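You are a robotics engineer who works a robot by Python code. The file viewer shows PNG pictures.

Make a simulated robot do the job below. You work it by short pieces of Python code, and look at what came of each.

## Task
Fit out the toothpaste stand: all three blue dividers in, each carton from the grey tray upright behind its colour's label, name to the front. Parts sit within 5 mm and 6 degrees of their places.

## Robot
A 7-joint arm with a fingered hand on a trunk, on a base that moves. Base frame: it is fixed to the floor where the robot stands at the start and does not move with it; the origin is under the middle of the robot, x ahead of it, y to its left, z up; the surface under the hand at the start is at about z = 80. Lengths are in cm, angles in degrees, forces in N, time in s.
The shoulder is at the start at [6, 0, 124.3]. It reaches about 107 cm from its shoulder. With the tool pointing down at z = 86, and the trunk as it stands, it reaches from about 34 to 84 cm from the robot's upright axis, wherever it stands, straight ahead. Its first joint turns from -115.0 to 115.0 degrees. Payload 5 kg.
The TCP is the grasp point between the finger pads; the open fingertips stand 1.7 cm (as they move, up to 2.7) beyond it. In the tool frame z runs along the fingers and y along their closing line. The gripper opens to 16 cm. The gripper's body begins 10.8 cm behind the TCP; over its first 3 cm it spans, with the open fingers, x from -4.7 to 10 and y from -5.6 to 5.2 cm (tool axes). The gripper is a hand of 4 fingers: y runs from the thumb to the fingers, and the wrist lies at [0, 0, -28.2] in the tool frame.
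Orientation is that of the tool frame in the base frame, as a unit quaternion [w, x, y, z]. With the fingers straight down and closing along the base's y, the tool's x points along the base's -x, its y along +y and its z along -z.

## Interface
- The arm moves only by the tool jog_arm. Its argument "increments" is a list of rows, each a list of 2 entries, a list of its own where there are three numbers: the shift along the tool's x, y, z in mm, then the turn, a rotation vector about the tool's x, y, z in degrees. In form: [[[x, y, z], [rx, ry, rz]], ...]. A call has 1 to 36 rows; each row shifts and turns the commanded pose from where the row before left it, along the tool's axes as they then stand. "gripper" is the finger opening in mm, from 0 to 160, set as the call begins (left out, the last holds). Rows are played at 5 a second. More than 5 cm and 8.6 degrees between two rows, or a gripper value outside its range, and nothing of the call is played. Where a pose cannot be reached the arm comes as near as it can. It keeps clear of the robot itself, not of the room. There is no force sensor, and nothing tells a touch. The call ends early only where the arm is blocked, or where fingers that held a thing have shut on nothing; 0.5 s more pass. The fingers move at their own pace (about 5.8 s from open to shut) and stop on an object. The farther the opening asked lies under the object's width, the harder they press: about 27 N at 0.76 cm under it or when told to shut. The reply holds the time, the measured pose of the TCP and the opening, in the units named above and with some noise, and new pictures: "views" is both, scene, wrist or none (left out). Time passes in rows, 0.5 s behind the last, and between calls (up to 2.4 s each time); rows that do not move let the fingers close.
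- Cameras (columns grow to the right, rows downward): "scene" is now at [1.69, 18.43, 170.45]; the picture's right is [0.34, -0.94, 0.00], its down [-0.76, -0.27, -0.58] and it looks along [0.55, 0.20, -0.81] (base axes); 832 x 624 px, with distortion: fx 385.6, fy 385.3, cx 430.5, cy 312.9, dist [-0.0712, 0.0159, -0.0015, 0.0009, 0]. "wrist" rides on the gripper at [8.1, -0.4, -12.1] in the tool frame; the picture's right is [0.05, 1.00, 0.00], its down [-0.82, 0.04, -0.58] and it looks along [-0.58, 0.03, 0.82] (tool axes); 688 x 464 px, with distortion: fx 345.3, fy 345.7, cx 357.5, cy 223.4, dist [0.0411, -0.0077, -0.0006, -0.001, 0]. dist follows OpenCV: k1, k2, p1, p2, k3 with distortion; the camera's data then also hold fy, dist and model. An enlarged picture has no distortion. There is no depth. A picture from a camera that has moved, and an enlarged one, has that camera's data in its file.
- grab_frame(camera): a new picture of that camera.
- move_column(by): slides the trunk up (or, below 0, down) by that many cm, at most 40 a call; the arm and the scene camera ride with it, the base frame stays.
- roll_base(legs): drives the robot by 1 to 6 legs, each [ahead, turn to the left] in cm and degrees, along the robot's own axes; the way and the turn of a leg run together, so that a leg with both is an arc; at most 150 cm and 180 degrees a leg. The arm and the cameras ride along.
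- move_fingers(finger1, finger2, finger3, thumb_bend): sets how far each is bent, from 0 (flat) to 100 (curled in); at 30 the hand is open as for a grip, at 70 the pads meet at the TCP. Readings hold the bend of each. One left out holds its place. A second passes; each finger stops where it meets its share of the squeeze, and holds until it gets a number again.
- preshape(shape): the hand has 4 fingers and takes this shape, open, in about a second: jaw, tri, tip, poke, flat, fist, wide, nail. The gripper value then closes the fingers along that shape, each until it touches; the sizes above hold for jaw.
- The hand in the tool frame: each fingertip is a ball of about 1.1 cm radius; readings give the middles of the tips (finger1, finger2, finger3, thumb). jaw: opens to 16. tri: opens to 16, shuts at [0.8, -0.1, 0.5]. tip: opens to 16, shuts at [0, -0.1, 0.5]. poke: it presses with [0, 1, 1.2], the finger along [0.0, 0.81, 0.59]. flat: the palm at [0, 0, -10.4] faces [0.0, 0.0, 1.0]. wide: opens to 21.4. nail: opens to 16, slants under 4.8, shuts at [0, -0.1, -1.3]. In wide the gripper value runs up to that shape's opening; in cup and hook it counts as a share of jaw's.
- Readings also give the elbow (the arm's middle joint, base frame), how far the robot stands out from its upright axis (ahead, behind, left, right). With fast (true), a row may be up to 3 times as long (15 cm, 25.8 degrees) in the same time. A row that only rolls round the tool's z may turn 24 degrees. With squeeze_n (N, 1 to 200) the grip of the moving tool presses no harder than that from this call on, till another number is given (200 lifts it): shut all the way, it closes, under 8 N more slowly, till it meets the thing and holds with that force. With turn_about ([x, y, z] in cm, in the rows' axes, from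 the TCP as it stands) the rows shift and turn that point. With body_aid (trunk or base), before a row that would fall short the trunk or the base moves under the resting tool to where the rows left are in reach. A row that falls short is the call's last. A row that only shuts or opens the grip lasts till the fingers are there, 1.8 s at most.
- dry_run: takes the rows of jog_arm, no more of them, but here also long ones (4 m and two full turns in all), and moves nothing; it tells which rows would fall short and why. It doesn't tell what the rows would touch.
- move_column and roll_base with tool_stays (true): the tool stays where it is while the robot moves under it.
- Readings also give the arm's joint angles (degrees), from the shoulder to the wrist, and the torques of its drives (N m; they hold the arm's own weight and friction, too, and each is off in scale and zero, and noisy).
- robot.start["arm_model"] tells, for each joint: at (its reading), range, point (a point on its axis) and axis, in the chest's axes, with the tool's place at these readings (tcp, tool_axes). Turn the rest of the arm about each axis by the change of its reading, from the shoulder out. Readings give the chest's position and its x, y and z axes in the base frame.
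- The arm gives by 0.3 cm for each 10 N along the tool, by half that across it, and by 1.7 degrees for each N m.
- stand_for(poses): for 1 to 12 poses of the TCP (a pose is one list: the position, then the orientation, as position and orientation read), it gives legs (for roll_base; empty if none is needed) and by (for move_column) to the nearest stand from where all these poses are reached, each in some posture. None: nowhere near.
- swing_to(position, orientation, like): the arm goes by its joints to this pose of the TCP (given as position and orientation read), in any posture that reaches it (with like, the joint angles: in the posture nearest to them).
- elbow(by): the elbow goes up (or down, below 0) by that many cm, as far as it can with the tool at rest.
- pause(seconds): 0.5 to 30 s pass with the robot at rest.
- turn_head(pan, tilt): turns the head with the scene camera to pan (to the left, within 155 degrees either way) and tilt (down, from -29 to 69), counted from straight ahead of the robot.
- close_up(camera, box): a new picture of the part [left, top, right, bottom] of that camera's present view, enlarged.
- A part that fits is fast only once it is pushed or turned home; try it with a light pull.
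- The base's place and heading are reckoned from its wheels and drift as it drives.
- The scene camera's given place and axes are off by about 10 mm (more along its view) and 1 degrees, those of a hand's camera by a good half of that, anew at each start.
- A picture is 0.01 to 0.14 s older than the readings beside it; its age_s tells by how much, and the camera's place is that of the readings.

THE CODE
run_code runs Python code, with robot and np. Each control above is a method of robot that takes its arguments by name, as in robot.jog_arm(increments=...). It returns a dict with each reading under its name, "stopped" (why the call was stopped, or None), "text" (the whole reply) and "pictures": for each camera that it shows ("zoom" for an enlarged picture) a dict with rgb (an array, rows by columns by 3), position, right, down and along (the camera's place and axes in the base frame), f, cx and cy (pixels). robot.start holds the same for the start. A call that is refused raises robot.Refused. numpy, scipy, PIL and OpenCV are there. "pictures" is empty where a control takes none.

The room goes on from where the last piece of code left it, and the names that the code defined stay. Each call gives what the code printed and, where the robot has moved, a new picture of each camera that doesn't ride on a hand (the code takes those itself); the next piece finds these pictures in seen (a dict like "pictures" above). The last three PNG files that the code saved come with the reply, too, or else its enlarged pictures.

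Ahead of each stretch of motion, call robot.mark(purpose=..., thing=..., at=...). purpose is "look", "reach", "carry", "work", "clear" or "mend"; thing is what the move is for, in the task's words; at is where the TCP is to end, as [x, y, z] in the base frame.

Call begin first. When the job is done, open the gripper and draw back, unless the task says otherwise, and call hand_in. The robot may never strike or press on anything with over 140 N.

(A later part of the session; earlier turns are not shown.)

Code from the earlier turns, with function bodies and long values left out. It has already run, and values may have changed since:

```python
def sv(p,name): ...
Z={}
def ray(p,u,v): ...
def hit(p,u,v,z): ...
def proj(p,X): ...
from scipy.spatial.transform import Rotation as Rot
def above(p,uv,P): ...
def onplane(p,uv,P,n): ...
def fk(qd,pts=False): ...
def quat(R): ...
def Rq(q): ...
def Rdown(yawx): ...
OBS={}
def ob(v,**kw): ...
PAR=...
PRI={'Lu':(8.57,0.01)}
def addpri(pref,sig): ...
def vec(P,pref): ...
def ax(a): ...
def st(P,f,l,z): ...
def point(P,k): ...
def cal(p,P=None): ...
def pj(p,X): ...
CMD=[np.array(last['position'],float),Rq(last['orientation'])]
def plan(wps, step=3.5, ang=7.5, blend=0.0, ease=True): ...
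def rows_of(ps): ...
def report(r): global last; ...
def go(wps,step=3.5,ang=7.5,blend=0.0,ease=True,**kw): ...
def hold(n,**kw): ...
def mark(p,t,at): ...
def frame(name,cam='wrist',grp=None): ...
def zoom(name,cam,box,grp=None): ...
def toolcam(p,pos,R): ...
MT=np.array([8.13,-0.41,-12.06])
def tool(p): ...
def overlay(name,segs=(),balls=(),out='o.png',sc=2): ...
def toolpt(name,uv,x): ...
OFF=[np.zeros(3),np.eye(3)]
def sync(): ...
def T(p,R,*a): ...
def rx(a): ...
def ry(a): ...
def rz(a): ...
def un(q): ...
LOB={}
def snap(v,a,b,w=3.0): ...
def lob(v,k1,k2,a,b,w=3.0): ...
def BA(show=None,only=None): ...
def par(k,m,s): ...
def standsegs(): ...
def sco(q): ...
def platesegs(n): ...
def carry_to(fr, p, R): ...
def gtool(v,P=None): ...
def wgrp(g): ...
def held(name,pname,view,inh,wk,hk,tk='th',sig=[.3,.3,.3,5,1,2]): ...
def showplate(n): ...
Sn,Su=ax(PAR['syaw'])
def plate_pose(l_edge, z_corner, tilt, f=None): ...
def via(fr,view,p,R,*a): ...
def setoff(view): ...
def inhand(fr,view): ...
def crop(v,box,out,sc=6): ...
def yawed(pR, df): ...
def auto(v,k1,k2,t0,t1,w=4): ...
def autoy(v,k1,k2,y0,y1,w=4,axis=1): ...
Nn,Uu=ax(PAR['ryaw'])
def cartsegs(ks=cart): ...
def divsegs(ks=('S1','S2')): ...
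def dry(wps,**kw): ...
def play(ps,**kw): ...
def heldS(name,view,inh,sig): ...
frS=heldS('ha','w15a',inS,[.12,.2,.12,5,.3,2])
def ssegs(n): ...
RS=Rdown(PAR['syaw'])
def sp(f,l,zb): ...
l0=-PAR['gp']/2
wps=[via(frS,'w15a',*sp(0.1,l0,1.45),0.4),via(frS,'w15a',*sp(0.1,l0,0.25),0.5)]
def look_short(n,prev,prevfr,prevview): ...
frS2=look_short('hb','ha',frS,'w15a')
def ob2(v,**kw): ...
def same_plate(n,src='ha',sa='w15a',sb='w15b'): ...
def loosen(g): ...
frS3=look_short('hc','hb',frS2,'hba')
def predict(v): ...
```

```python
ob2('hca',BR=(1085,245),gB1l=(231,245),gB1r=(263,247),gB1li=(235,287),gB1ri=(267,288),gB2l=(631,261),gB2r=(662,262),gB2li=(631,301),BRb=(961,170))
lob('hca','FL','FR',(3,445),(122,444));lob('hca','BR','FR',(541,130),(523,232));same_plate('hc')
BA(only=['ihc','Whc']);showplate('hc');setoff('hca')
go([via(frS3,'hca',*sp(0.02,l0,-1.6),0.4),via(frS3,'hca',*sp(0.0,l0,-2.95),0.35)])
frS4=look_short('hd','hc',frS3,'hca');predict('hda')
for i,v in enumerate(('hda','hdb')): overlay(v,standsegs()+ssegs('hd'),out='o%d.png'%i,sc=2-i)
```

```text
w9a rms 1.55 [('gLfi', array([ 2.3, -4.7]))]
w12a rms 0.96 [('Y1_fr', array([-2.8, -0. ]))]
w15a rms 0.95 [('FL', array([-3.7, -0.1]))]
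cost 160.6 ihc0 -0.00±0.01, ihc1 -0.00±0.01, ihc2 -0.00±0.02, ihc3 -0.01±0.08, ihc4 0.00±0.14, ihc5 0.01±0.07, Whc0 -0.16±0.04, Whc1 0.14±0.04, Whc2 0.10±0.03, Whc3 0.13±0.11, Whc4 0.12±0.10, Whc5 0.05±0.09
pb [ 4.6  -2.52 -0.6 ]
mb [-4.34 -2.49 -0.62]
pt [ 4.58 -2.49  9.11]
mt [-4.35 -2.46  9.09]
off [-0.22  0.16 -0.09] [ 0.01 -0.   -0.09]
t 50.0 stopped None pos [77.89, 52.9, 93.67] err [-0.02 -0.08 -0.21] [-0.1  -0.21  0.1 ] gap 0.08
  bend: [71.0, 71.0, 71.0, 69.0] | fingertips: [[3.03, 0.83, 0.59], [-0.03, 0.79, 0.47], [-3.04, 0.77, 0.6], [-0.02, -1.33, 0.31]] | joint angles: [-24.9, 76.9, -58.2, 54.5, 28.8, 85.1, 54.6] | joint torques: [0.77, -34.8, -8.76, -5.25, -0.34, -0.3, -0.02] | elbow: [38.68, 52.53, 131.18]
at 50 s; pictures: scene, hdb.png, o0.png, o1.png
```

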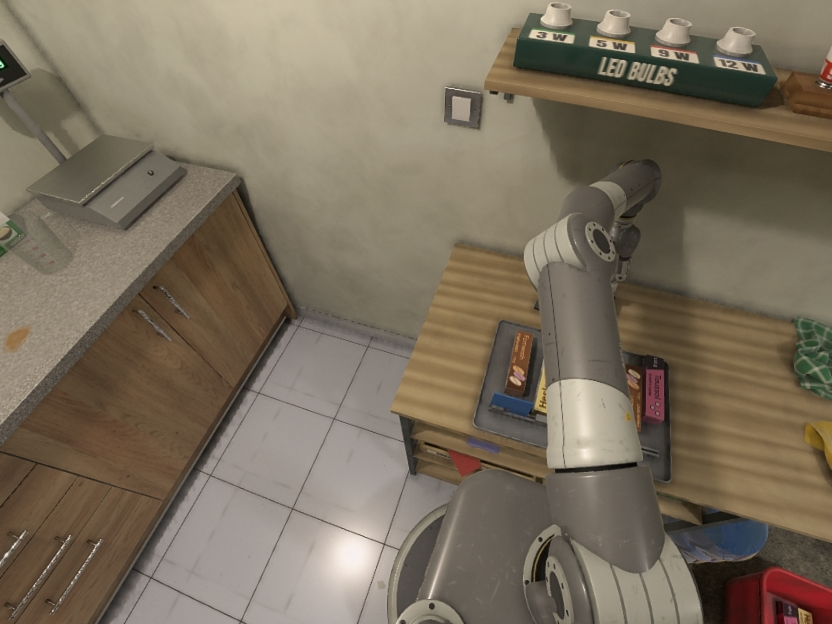

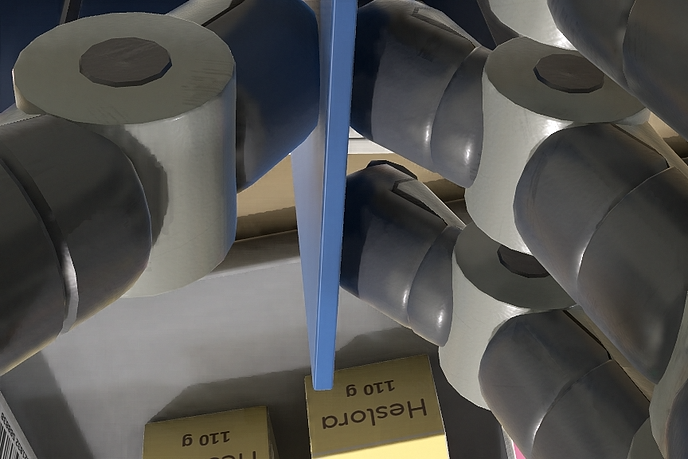

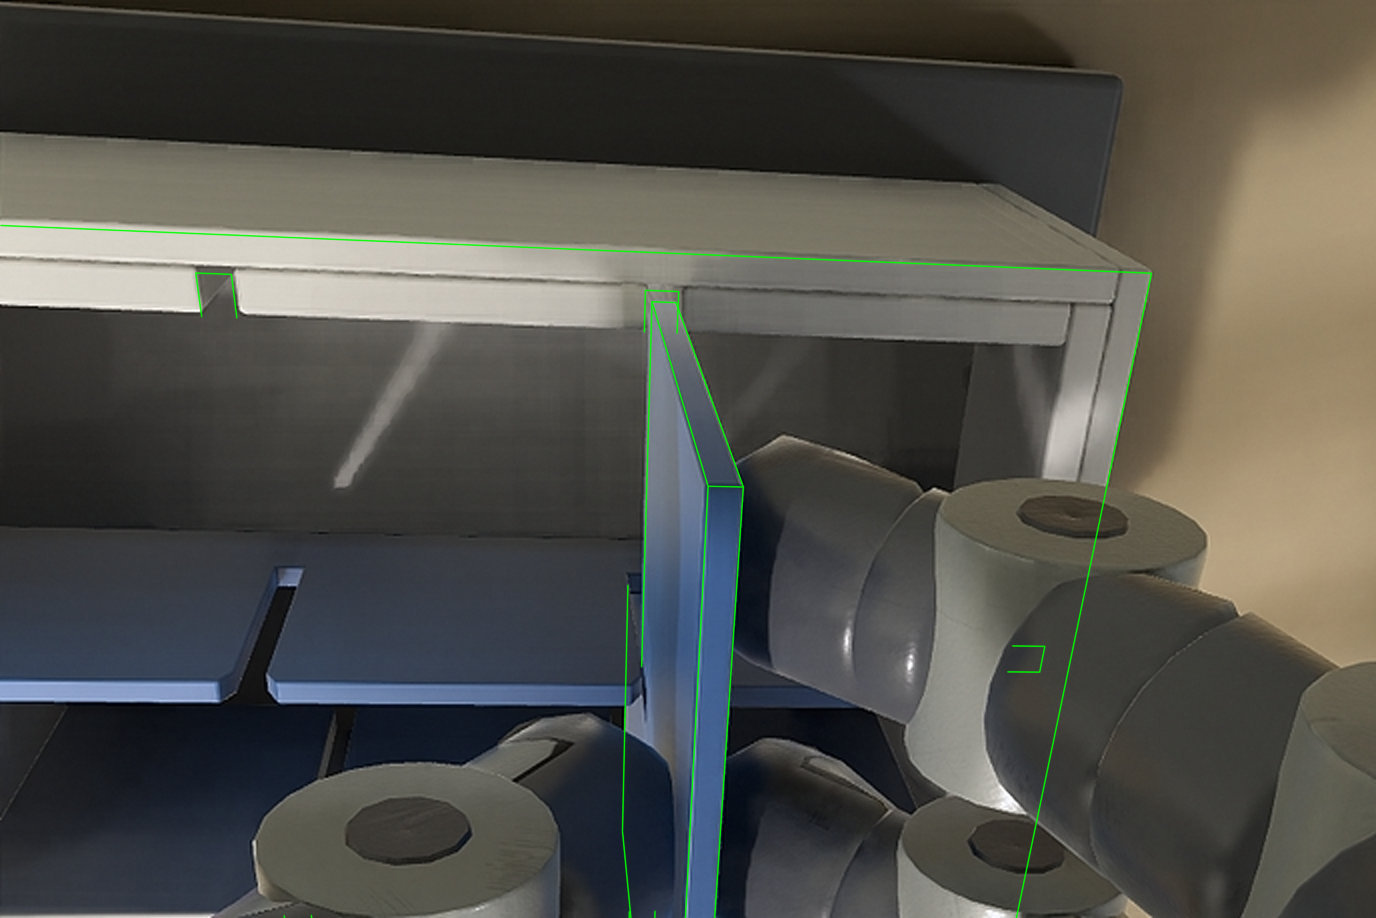

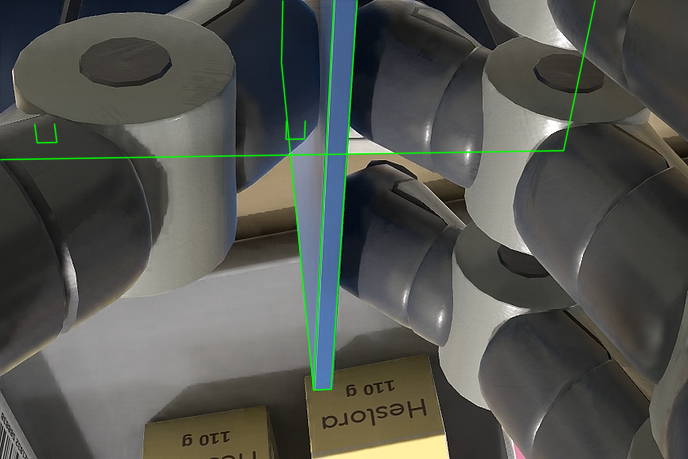

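```python
c=CMD[0].copy();print(c+OFF[0])
go([(c-[0,0,0.8]+Sn*0.02,None,0.25),(np.r_[(c+Sn*0.02)[:2],91.05-OFF[0][2]],None,0.45)])
frS5=look_short('he','hd',frS3,'hca');predict('hea')
for i,v in enumerate(('hea','heb')): overlay(v,standsegs()+ssegs('he'),out='o%d.png'%i,sc=1)
```

```text
[77.69 53.14 93.79]
t 52.3 stopped None pos [77.96, 53.03, 91.29] err [0.03 0.05 0.15] [ 0.01 -0.21 -0.01] gap 0.09
  bend: [71.0, 71.0, 71.0, 69.0] | fingertips: [[3.03, 0.83, 0.59], [0.01, 0.85, 0.63], [-3.04, 0.77, 0.6], [0.09, -1.22, 0.25]] | joint angles: [-24.5, 79.4, -58.3, 53.4, 31.0, 83.8, 55.1] | joint torques: [1.06, -30.05, -6.17, -3.57, -0.05, -0.14, 0.04] | elbow: [39.33, 52.58, 129.44]
at 52 s; pictures: scene, heb.png, o0.png, o1.png
```

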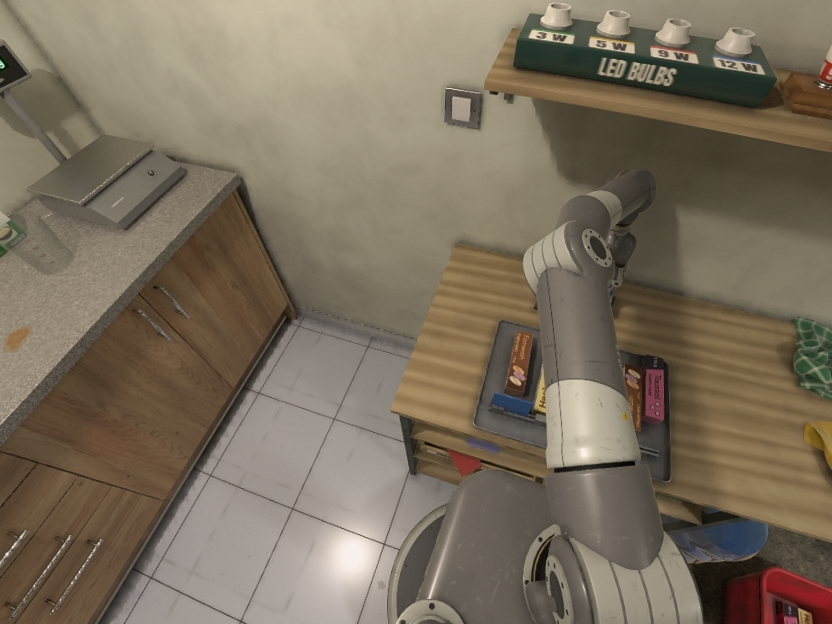

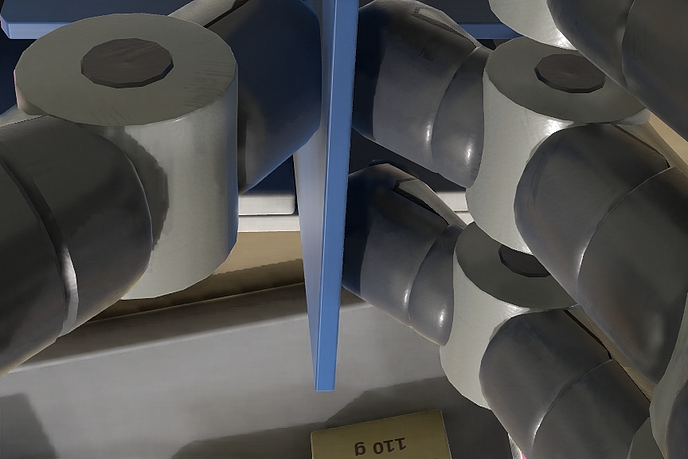

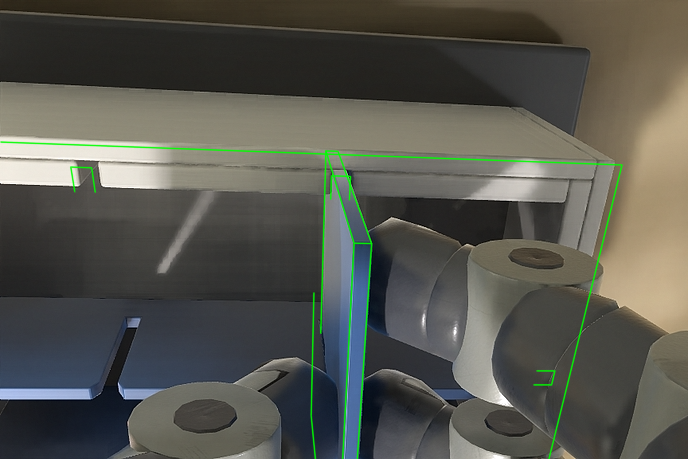

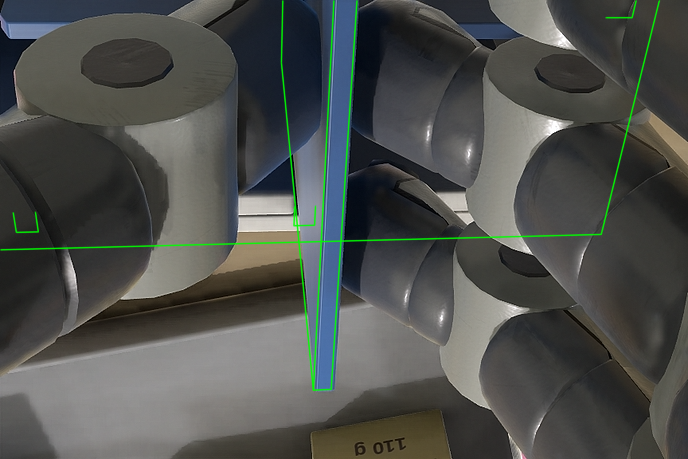

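```python
mark('clear','short blue divider',CMD[0]+OFF[0]+[0,0,0.5])
go([(CMD[0]+[0,0,0.25],None,0.25),(CMD[0]+[0,0,0.5],None,0.12)],gripper=18)
zoom('hfa','wrist',[185,0,515,220],'Whf');zoom('hfb','wrist',[255,180,455,330],'Whf');predict('hfa')
def seated():
    z=PAR['szb']+PAR['SH'];h=PAR['SWd']/2;t=PAR['th']/2;sg=[]
    for l in(-PAR['gp']/2,PAR['gp']/2): sg.append([st(PAR,a*h,l+b*t,z) for a,b in((1,1),(1,-1),(-1,-1),(-1,1),(1,1))])
    sg.append([st(PAR,a*t,b*PAR['LW']/2,PAR['szb']+PAR['LH']) for a,b in((1,1),(1,-1),(-1,-1),(-1,1),(1,1))]);return sg
for i,v in enumerate(('hfa','hfb')): overlay(v,standsegs()+seated(),out='o%d.png'%i,sc=2-i)
```

```text
t 54.6 stopped None pos [78.01, 53.11, 91.74] err [0.08 0.13 0.1 ] [ 0.13 -0.3   0.22] gap 1.95
  bend: [66.0, 66.0, 66.0, 64.0] | fingertips: [[2.96, 1.98, 0.61], [0.01, 1.92, 0.55], [-3.01, 1.93, 0.7], [-0.02, -2.68, 0.64]] | joint angles: [-24.7, 78.8, -58.3, 54.0, 30.9, 83.8, 54.9] | joint torques: [1.28, -32.0, -6.98, -4.19, -0.4, -0.24, 0.06] | elbow: [38.99, 52.53, 129.4]
at 55 s; pictures: scene, hfb.png, o0.png, o1.png
```

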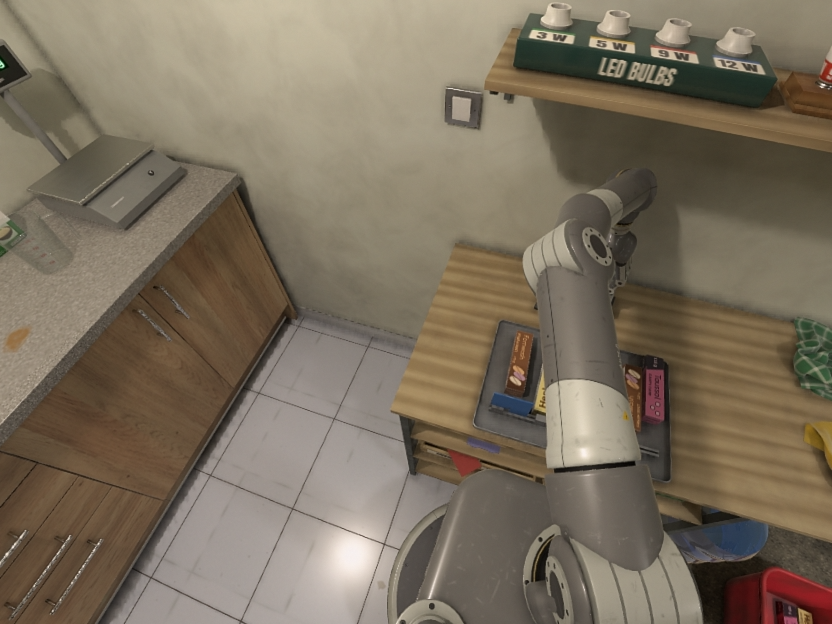

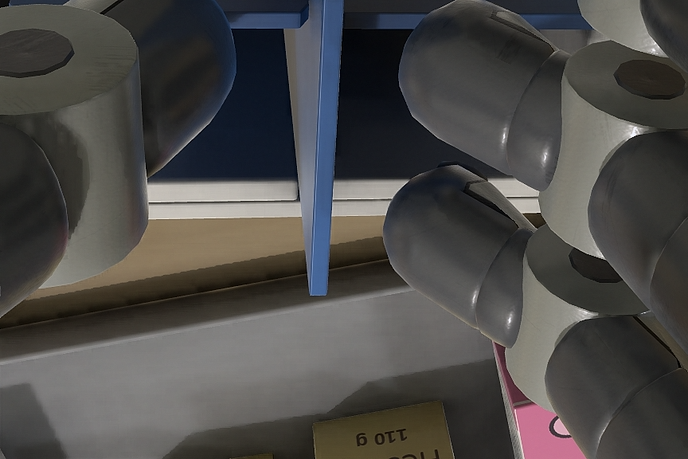

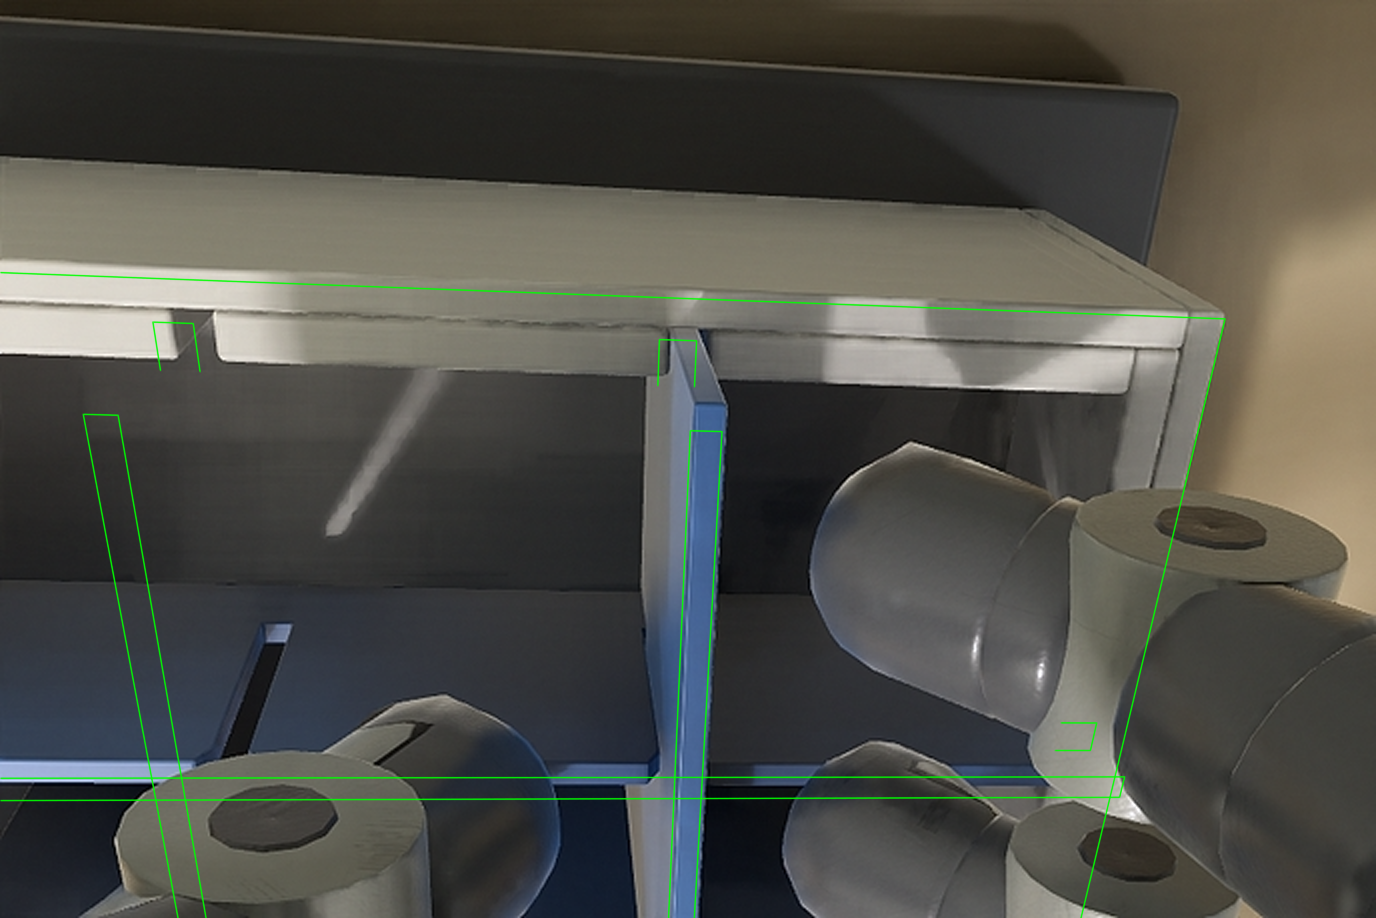

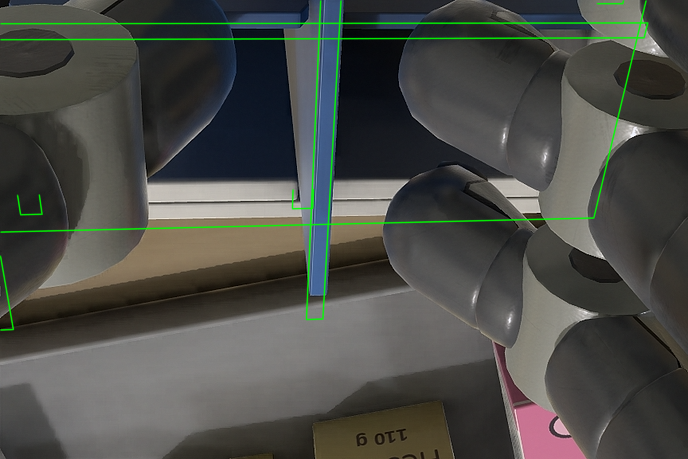

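```python
OFF[0]=np.array([-0.2,0.0,-0.1]);OFF[1]=Rot.from_rotvec(np.radians([-0.1,.05,-.1])).as_matrix()
S1c=(point(PAR,'S1l')+point(PAR,'S1r'))/2+Nn*0.18
Rg=Rdown(PAR['ryaw']+90)@rx(-5.5)
g=S1c-[0,0,1.5]-Rg@np.array([0,-0.1,.52])
mark('reach','second short blue divider',g)
wps=[(CMD[0]+[0,0,3.0],None,1.5),(CMD[0]+[0,0,4.5]-Sn*6,None),T(g+[0,0,6.5]+Nn*2,Rg),T(g+[0,0,3.6],Rg,1.8),T(g,Rg,1.2)]
assert dry(wps,blend=1.2)
go(wps,blend=1.2)
zoom('w16a','wrist',[215,0,515,300],'Wg');zoom('s16s','scene',[530,255,618,328],'Sg');predict('w16a')
overlay('w16a',divsegs(['S1'])+cartsegs(),out='o0.png',sc=1);overlay('s16s',standsegs()+seated(),out='o1.png',sc=1)
```

```text
25 every row is in reach
t 60.0 stopped None pos [35.52, 50.93, 88.64] err [-0.02  0.11 -0.23] [ 0.16 -0.12  0.04] gap 1.83
  bend: [66.0, 66.0, 66.0, 65.0] | fingertips: [[2.96, 1.98, 0.61], [0.01, 1.92, 0.55], [-3.01, 1.93, 0.7], [-0.05, -2.16, 0.4]] | joint angles: [-29.7, 32.0, -7.1, 141.8, 57.5, 2.5, -37.9] | joint torques: [0.61, -19.19, 0.61, -2.26, -0.04, -0.35, -0.02] | elbow: [25.32, 45.75, 155.3]
at 60 s; pictures: scene, s16s.png, o0.png, o1.png
```

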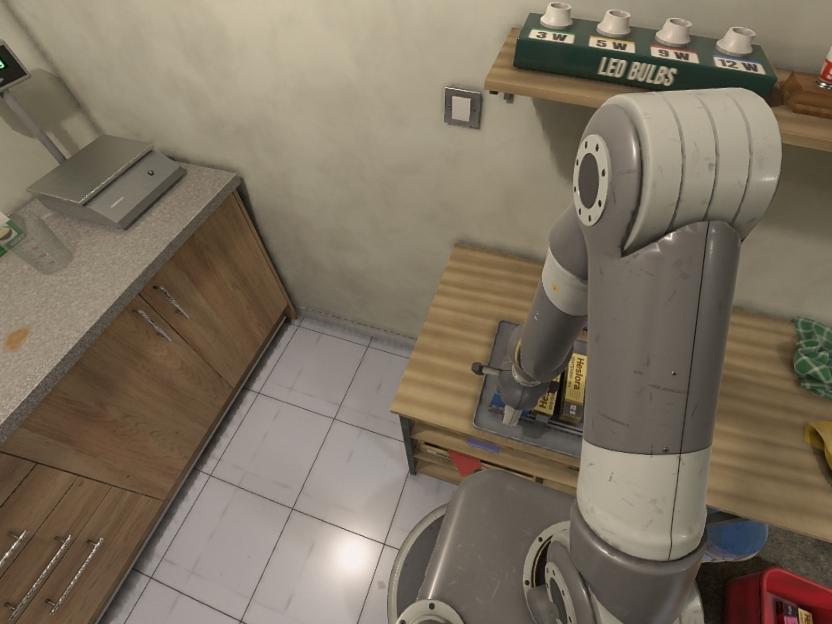

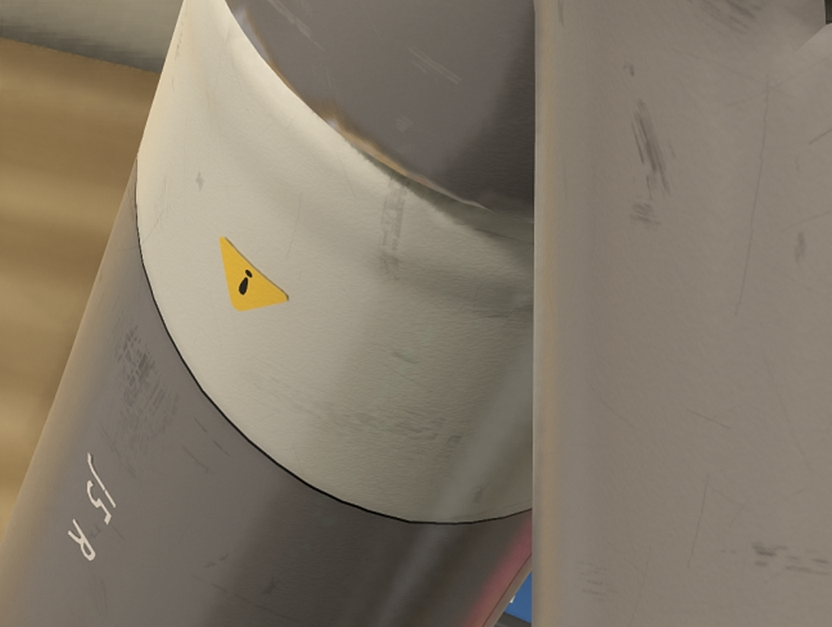

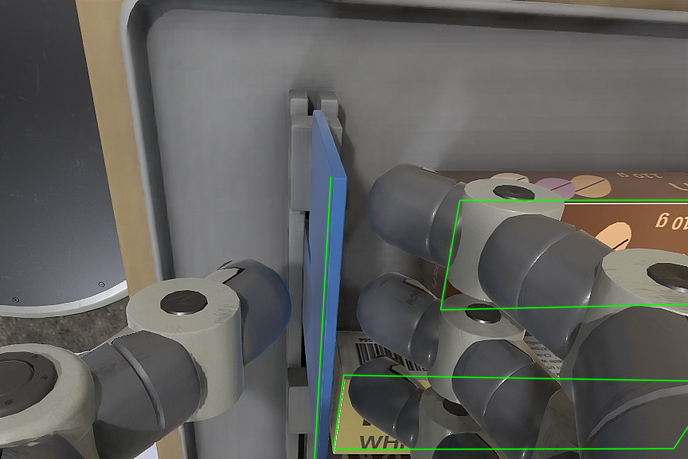

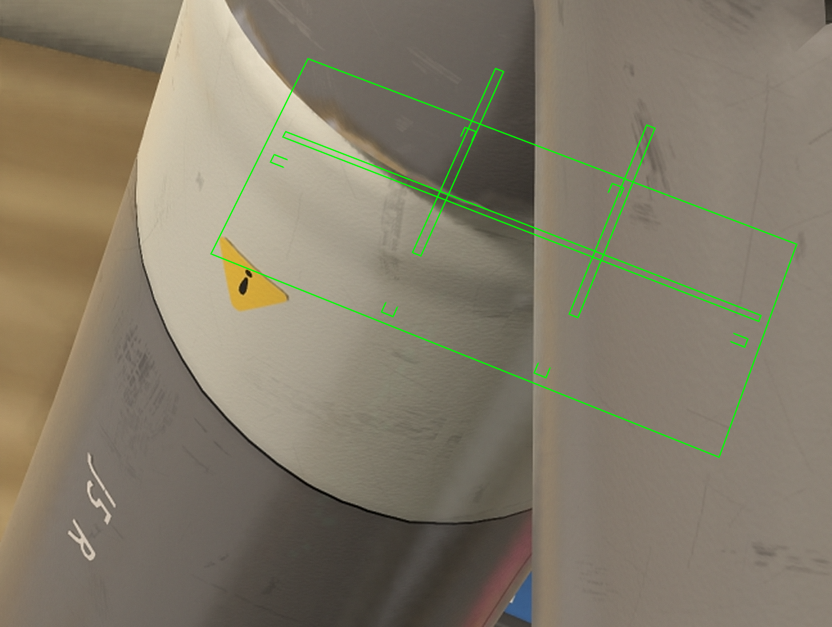

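```python
hold(1,gripper=0,squeeze_n=18)
tp=CMD[0]+OFF[0];tR=OFF[1]@CMD[1]
inS2=inhand(frS,'w15a')
w_a=[T(tp+[0,0,2.5],tR,1.0),T(tp+[0,0,9]+Nn*1.5,tR,3)]
OFF[0]=np.array([-0.2,0.16,-0.03]);OFF[1]=Rot.from_rotvec(np.radians([.1,-.1,-.05])).as_matrix()
def tool_for(p,R,inh): Rt=R@inh[1].T;return p-Rt@inh[0],Rt
l1=PAR['gp']/2
over,Rs=tool_for(*sp(0.1,l1,1.7),inS2)
wps=w_a+[T(over-Sn*10+[0,0,0.8],Rs),T(over+[0,0,0.3]-Sn*1.0,Rs,2.5),T(over,Rs,1)]
assert dry(wps,blend=1.2)
mark('carry','second short blue divider',over)
go(wps,blend=1.2)
frT=look_short('hg','ha',frS,'w15a');predict('hga')
for i,v in enumerate(('hga','hgb')): overlay(v,standsegs()+ssegs('hg')+seated()[::2],out='o%d.png'%i,sc=2)
```

```text
t 61.6 stopped None pos [35.54, 50.94, 88.67] err [-0.    0.12 -0.2 ] [ 0.16 -0.11 -0.06] gap 0.0
  bend: [70.0, 70.0, 71.0, 70.0] | fingertips: [[2.96, 1.01, 0.56], [0.06, 0.97, 0.69], [-3.01, 0.76, 0.7], [-0.02, -1.19, 0.34]] | joint angles: [-29.6, 31.9, -7.0, 141.8, 57.5, 2.4, -37.9] | joint torques: [1.03, -18.5, 0.3, -2.54, -0.06, -0.14, 0.09] | elbow: [25.32, 45.75, 155.3]
26 every row is in reach
t 67.3 stopped None pos [76.84, 57.88, 98.0] err [-0.07  0.03 -0.47] [-0.15 -0.03 -0.1 ] gap 0.0
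  bend: [70.0, 71.0, 71.0, 70.0] | fingertips: [[2.96, 1.01, 0.56], [0.06, 0.97, 0.69], [-3.01, 0.76, 0.7], [-0.02, -1.19, 0.34]] | joint angles: [-27.1, 76.1, -61.3, 49.0, 25.9, 93.3, 56.8] | joint torques: [-0.13, -35.57, -7.67, -5.9, -0.42, -0.25, 0.04] | elbow: [38.14, 53.57, 131.99]
at 67 s; pictures: scene, hgb.png, o0.png, o1.png
```

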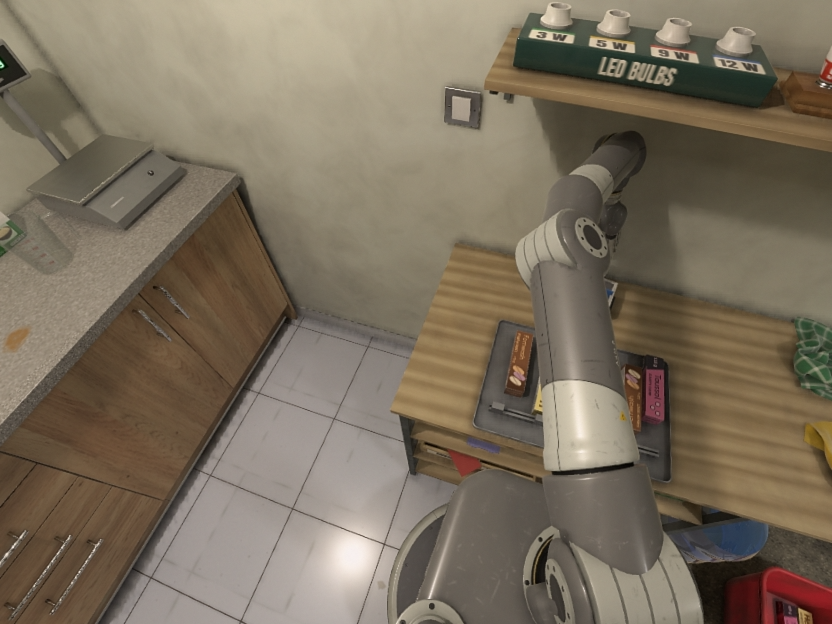

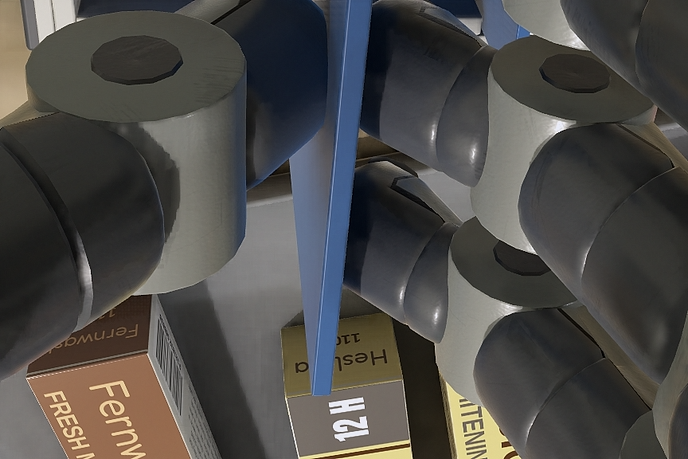

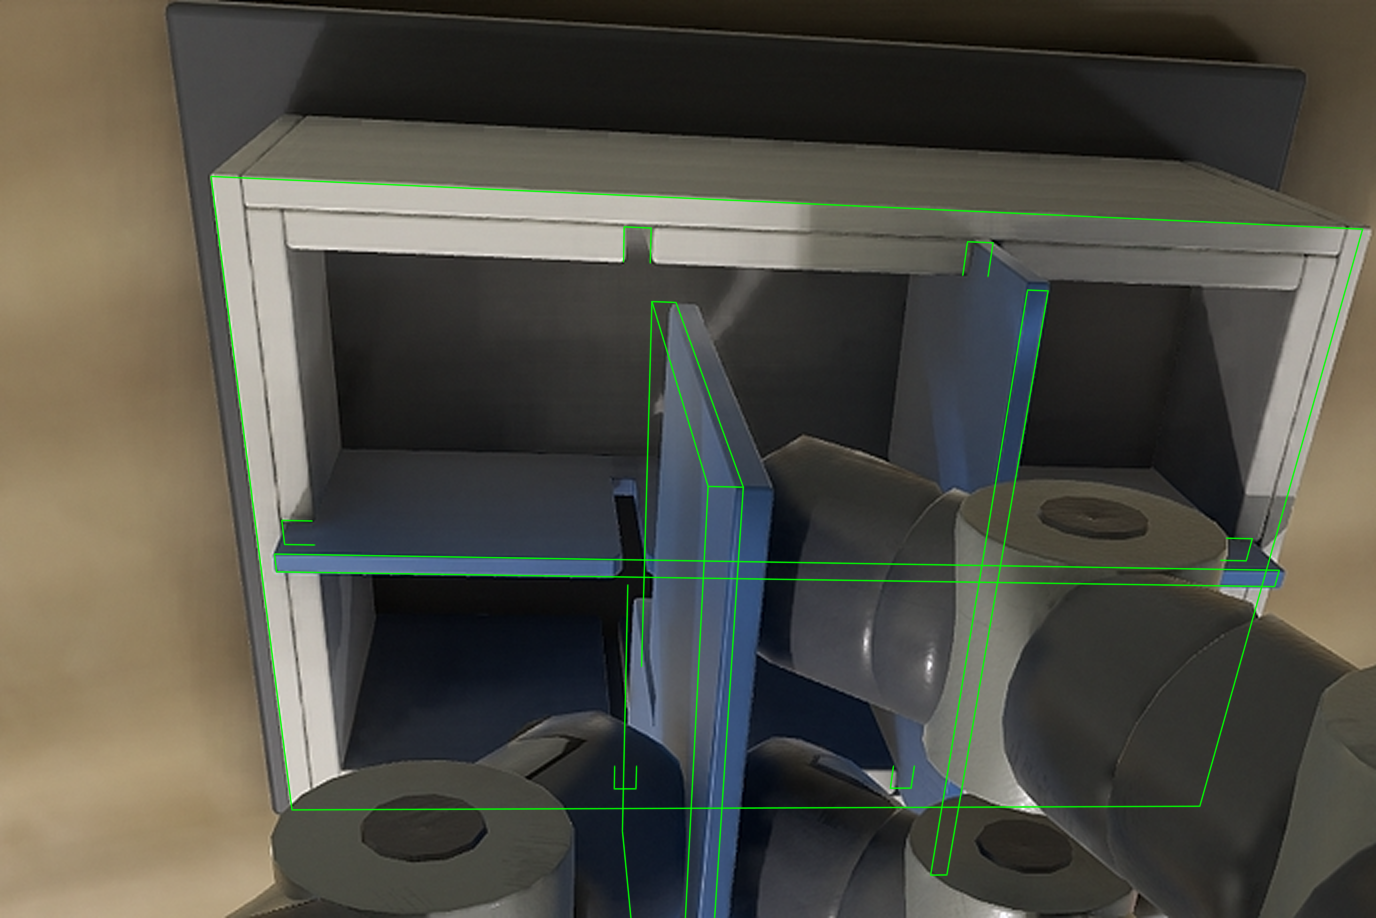

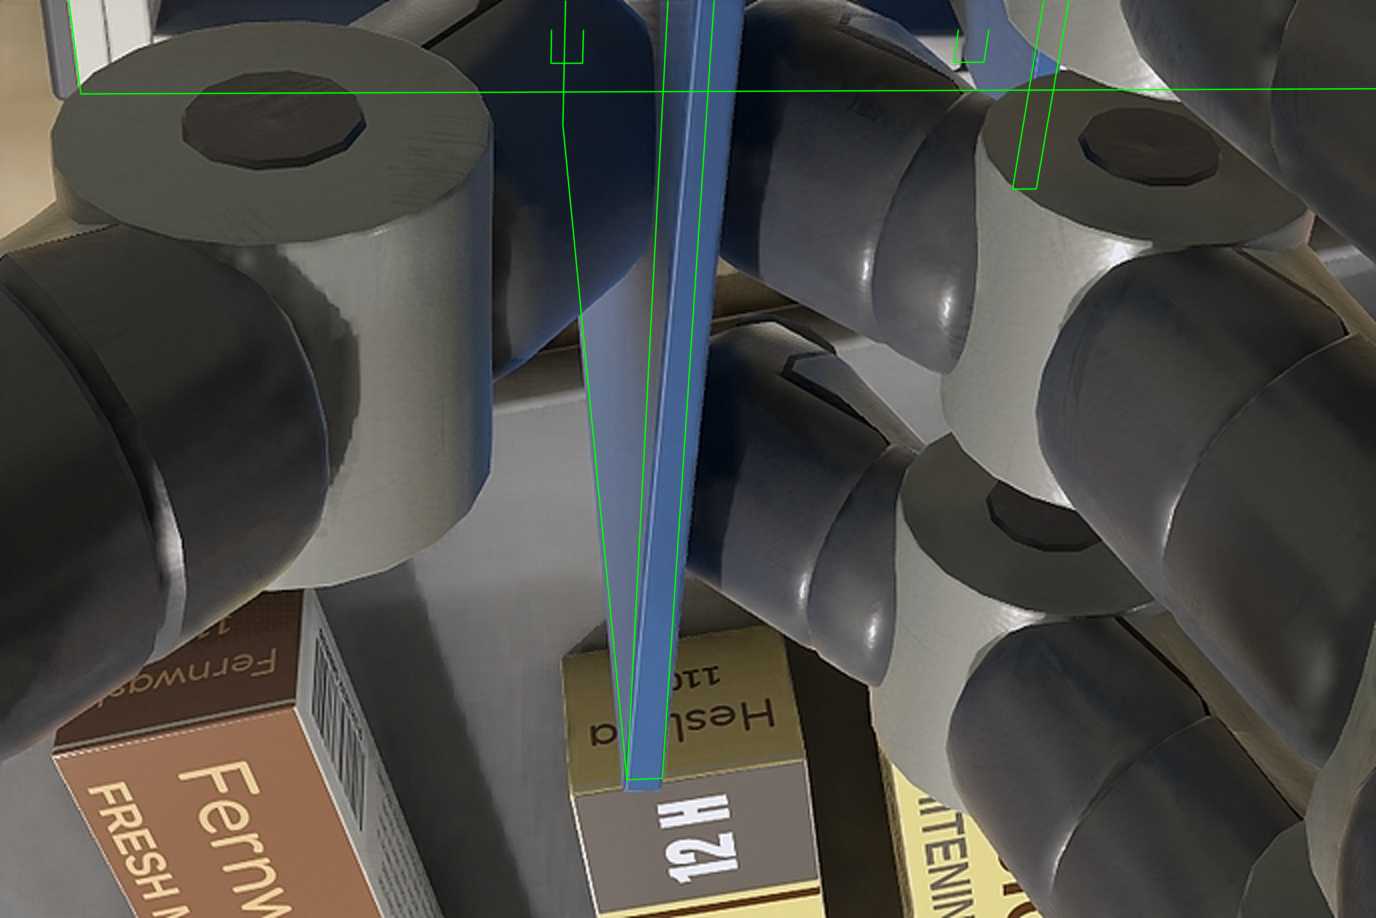

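```python
for i,s in enumerate([.15,.3,.15,5,.3,3]): PRI['ihg%d'%i]=(0,s)
ob2('hga',BL=(211,175),BR=(1371,229),gB1l=(625,226),gB1r=(654,227),gB1li=(624,263),gB1ri=(653,264),BLb=(283,115),BRb=(1203,162),hgppt=(773,489),hgpmt=(738,488),hgpms=(671,304),hgpps=(696,305))
ob2('hgb',hgmmt=(624,790),hgmpt=(660,790))
lob('hga','hgpms','hgmms',(334,162),(326,290),2);lob('hga','hgpmb','hgmmb',(317,303),(314,358),2);lob('hgb','hgmmt','hgmmb',(309,370),(290,165));lob('hga','hgpps','hgppt',(351,160),(383,237),2)
lob('hga','BL','FL',(107,95),(144,395));lob('hga','BR','FR',(683,122),(650,240))
BA(only=['ihg','Whg']);showplate('hg');setoff('hga')
wps=[via(frT,'hga',*sp(0.17,l1,1.4),0.3),via(frT,'hga',*sp(0.17,l1,0.25),0.45)]
print([w_[0]-CMD[0] for w_ in wps])
assert np.linalg.norm(wps[0][0]-CMD[0])<0.8
mark('carry','second short blue divider',wps[-1][0]+OFF[0]-[0,0,5.6])
go(wps,ang=1.5)
frT2=look_short('hh','hg',frT,'hga');predict('hha')
overlay('hha',standsegs()+ssegs('hh')+seated()[::2],out='o0.png',sc=2)
```

```text
w9a rms 1.55 [('gLfi', array([ 2.3, -4.7]))]
w12a rms 0.96 [('Y1_fr', array([-2.8, -0. ]))]
w15a rms 0.95 [('FL', array([-3.7, -0.1]))]
cost 172.4 ihg0 0.03±0.01, ihg1 0.09±0.01, ihg2 -0.12±0.02, ihg3 0.04±0.08, ihg4 -0.17±0.13, ihg5 1.63±0.07, Whg0 -0.05±0.04, Whg1 0.01±0.05, Whg2 0.22±0.03, Whg3 0.27±0.11, Whg4 0.12±0.11, Whg5 -0.11±0.07
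pb [4.53 2.3  1.61]
mb [-4.4   2.55  1.65]
pt [ 4.57  2.28 11.32]
mt [-4.36  2.53 11.36]
off [-0.22  0.17 -0.22] [ 0.16 -0.02 -0.02]
[array([ 0.05,  0.09, -0.23]), array([ 0.05,  0.09, -1.38])]
t 68.8 stopped None pos [76.96, 58.05, 96.86] err [-0.    0.1  -0.23] [-0.09  0.08 -0.07] gap 0.0
  bend: [70.0, 71.0, 71.0, 70.0] | fingertips: [[2.96, 1.01, 0.56], [0.06, 0.97, 0.69], [-3.01, 0.76, 0.7], [-0.02, -1.19, 0.34]] | joint angles: [-27.0, 76.8, -60.5, 49.1, 26.6, 91.6, 56.1] | joint torques: [0.55, -35.3, -8.0, -5.58, -0.25, -0.25, 0.04] | elbow: [37.78, 53.58, 131.37]
at 69 s; pictures: scene, hha.png, hhb.png, o0.png
```

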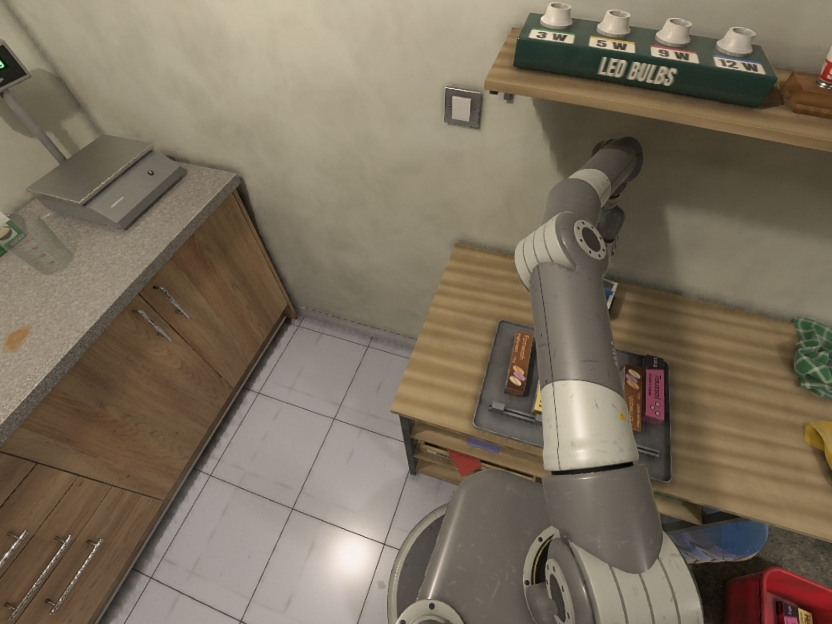

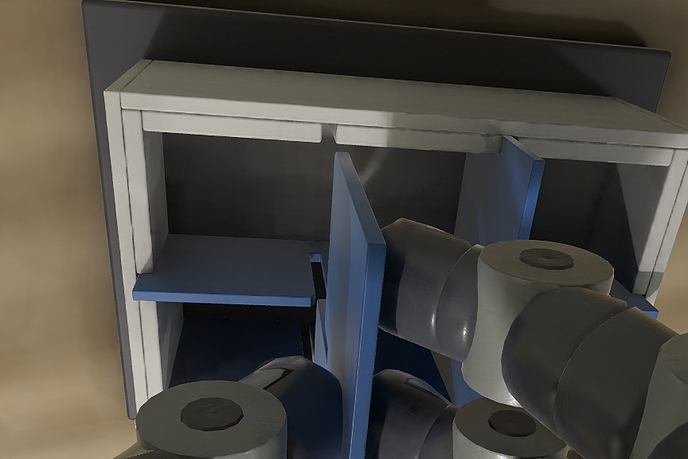

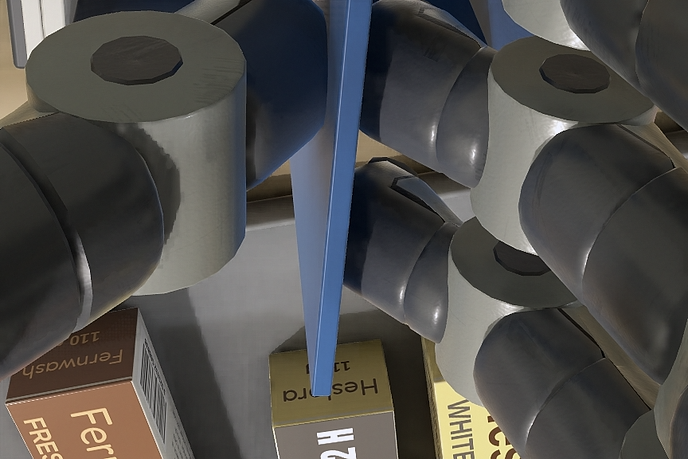

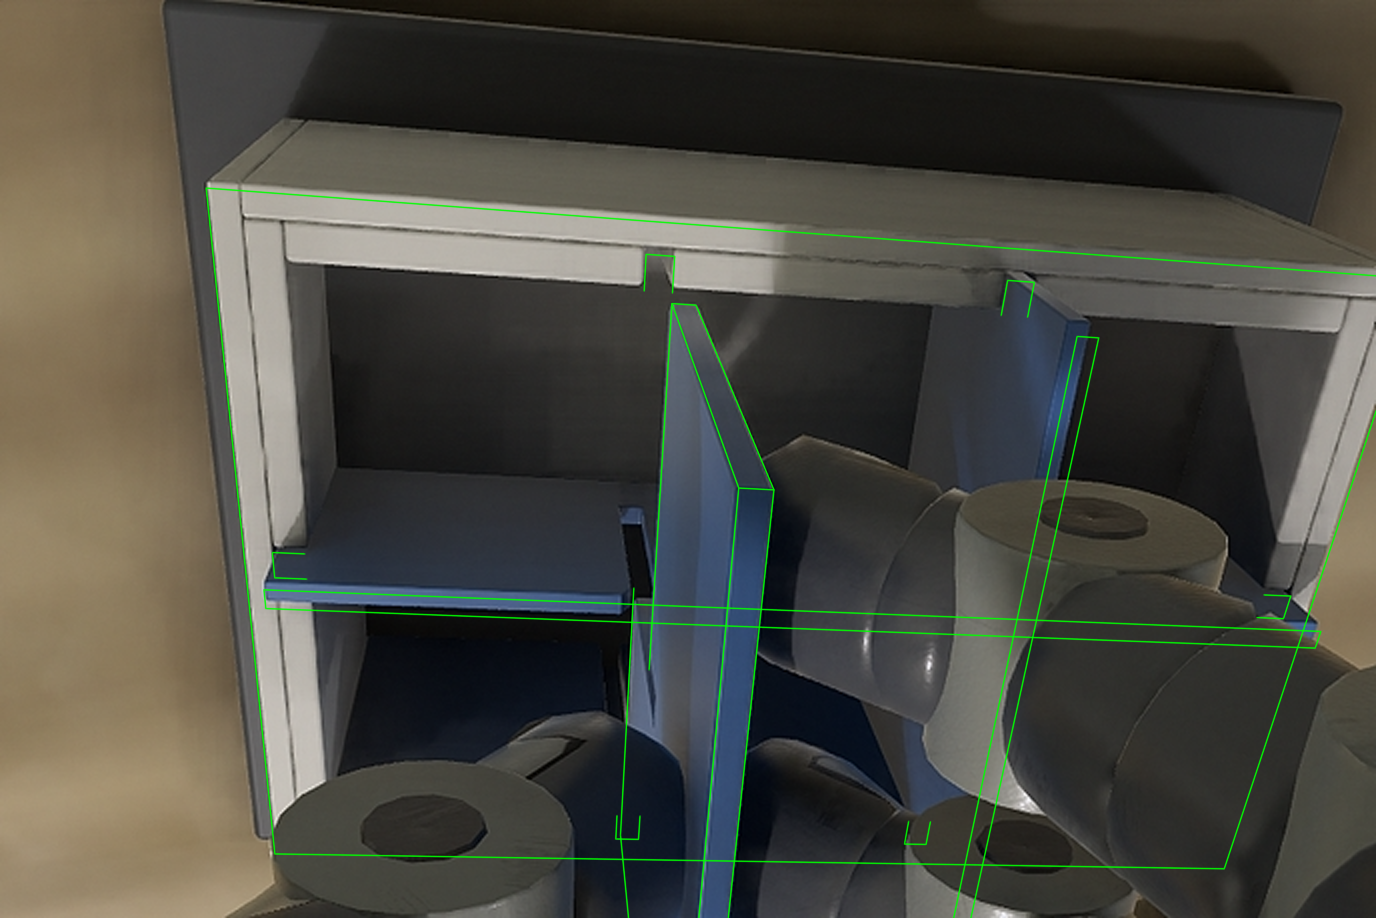

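```python
ob2('hha',BL=(207,183),gB1l=(644,247),gB1r=(674,249),gB1li=(642,285),gB1ri=(672,287),BLb=(285,118),BRb=(1238,197))
lob('hha','BL','FL',(104,100),(135,410));lob('hha','BR','FR',(686,207),(656,300));same_plate('hh','hg','hga','hgb')
BA(only=['ihh','Whh']);showplate('hh');setoff('hha')
wps=[via(frT2,'hha',*sp(0.16,l1,0.15),0.12),via(frT2,'hha',*sp(0.16,l1,-0.5),0.25)]
print([w_[0]-CMD[0] for w_ in wps]);assert np.linalg.norm(wps[0][0]-CMD[0])<0.4
go(wps)
frT3=look_short('hi','hh',frT2,'hha');predict('hia')
overlay('hia',standsegs()+ssegs('hi'),out='o0.png',sc=2);overlay('hib',ssegs('hi'),out='o1.png',sc=1)
```

```text
w9a rms 1.55 [('gLfi', array([ 2.3, -4.7]))]
w12a rms 0.96 [('Y1_fr', array([-2.8, -0. ]))]
w15a rms 0.95 [('FL', array([-3.7, -0.1]))]
hha rms 0.79 [('BRb', array([-2.9, -0.4]))]
cost 181.9 ihh0 0.00±0.01, ihh1 -0.00±0.01, ihh2 -0.00±0.02, ihh3 -0.01±0.08, ihh4 -0.02±0.14, ihh5 -0.02±0.07, Whh0 -0.17±0.05, Whh1 0.06±0.05, Whh2 0.17±0.03, Whh3 0.39±0.12, Whh4 0.05±0.11, Whh5 -0.02±0.08
pb [4.58 2.49 0.33]
mb [-4.36  2.49  0.36]
pt [ 4.61  2.47 10.04]
mt [-4.33  2.47 10.07]
off [-0.25  0.15 -0.12] [ 0.22  0.16 -0.04]
[array([ 0.02,  0.02, -0.2 ]), array([ 0.02,  0.02, -0.85])]
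t 70.3 stopped None pos [76.99, 58.04, 96.04] err [ 0.01  0.08 -0.2 ] [ 0.08  0.29 -0.07] gap 0.0
  bend: [70.0, 71.0, 71.0, 70.0] | fingertips: [[2.99, 0.85, 0.6], [0.06, 0.97, 0.69], [-3.01, 0.76, 0.7], [-0.02, -1.19, 0.34]] | joint angles: [-26.9, 77.5, -60.2, 48.9, 27.0, 90.9, 56.6] | joint torques: [0.82, -35.37, -8.47, -5.51, -0.33, -0.29, -0.01] | elbow: [37.95, 53.44, 130.77]
at 70 s; pictures: scene, hib.png, o0.png, o1.png
```

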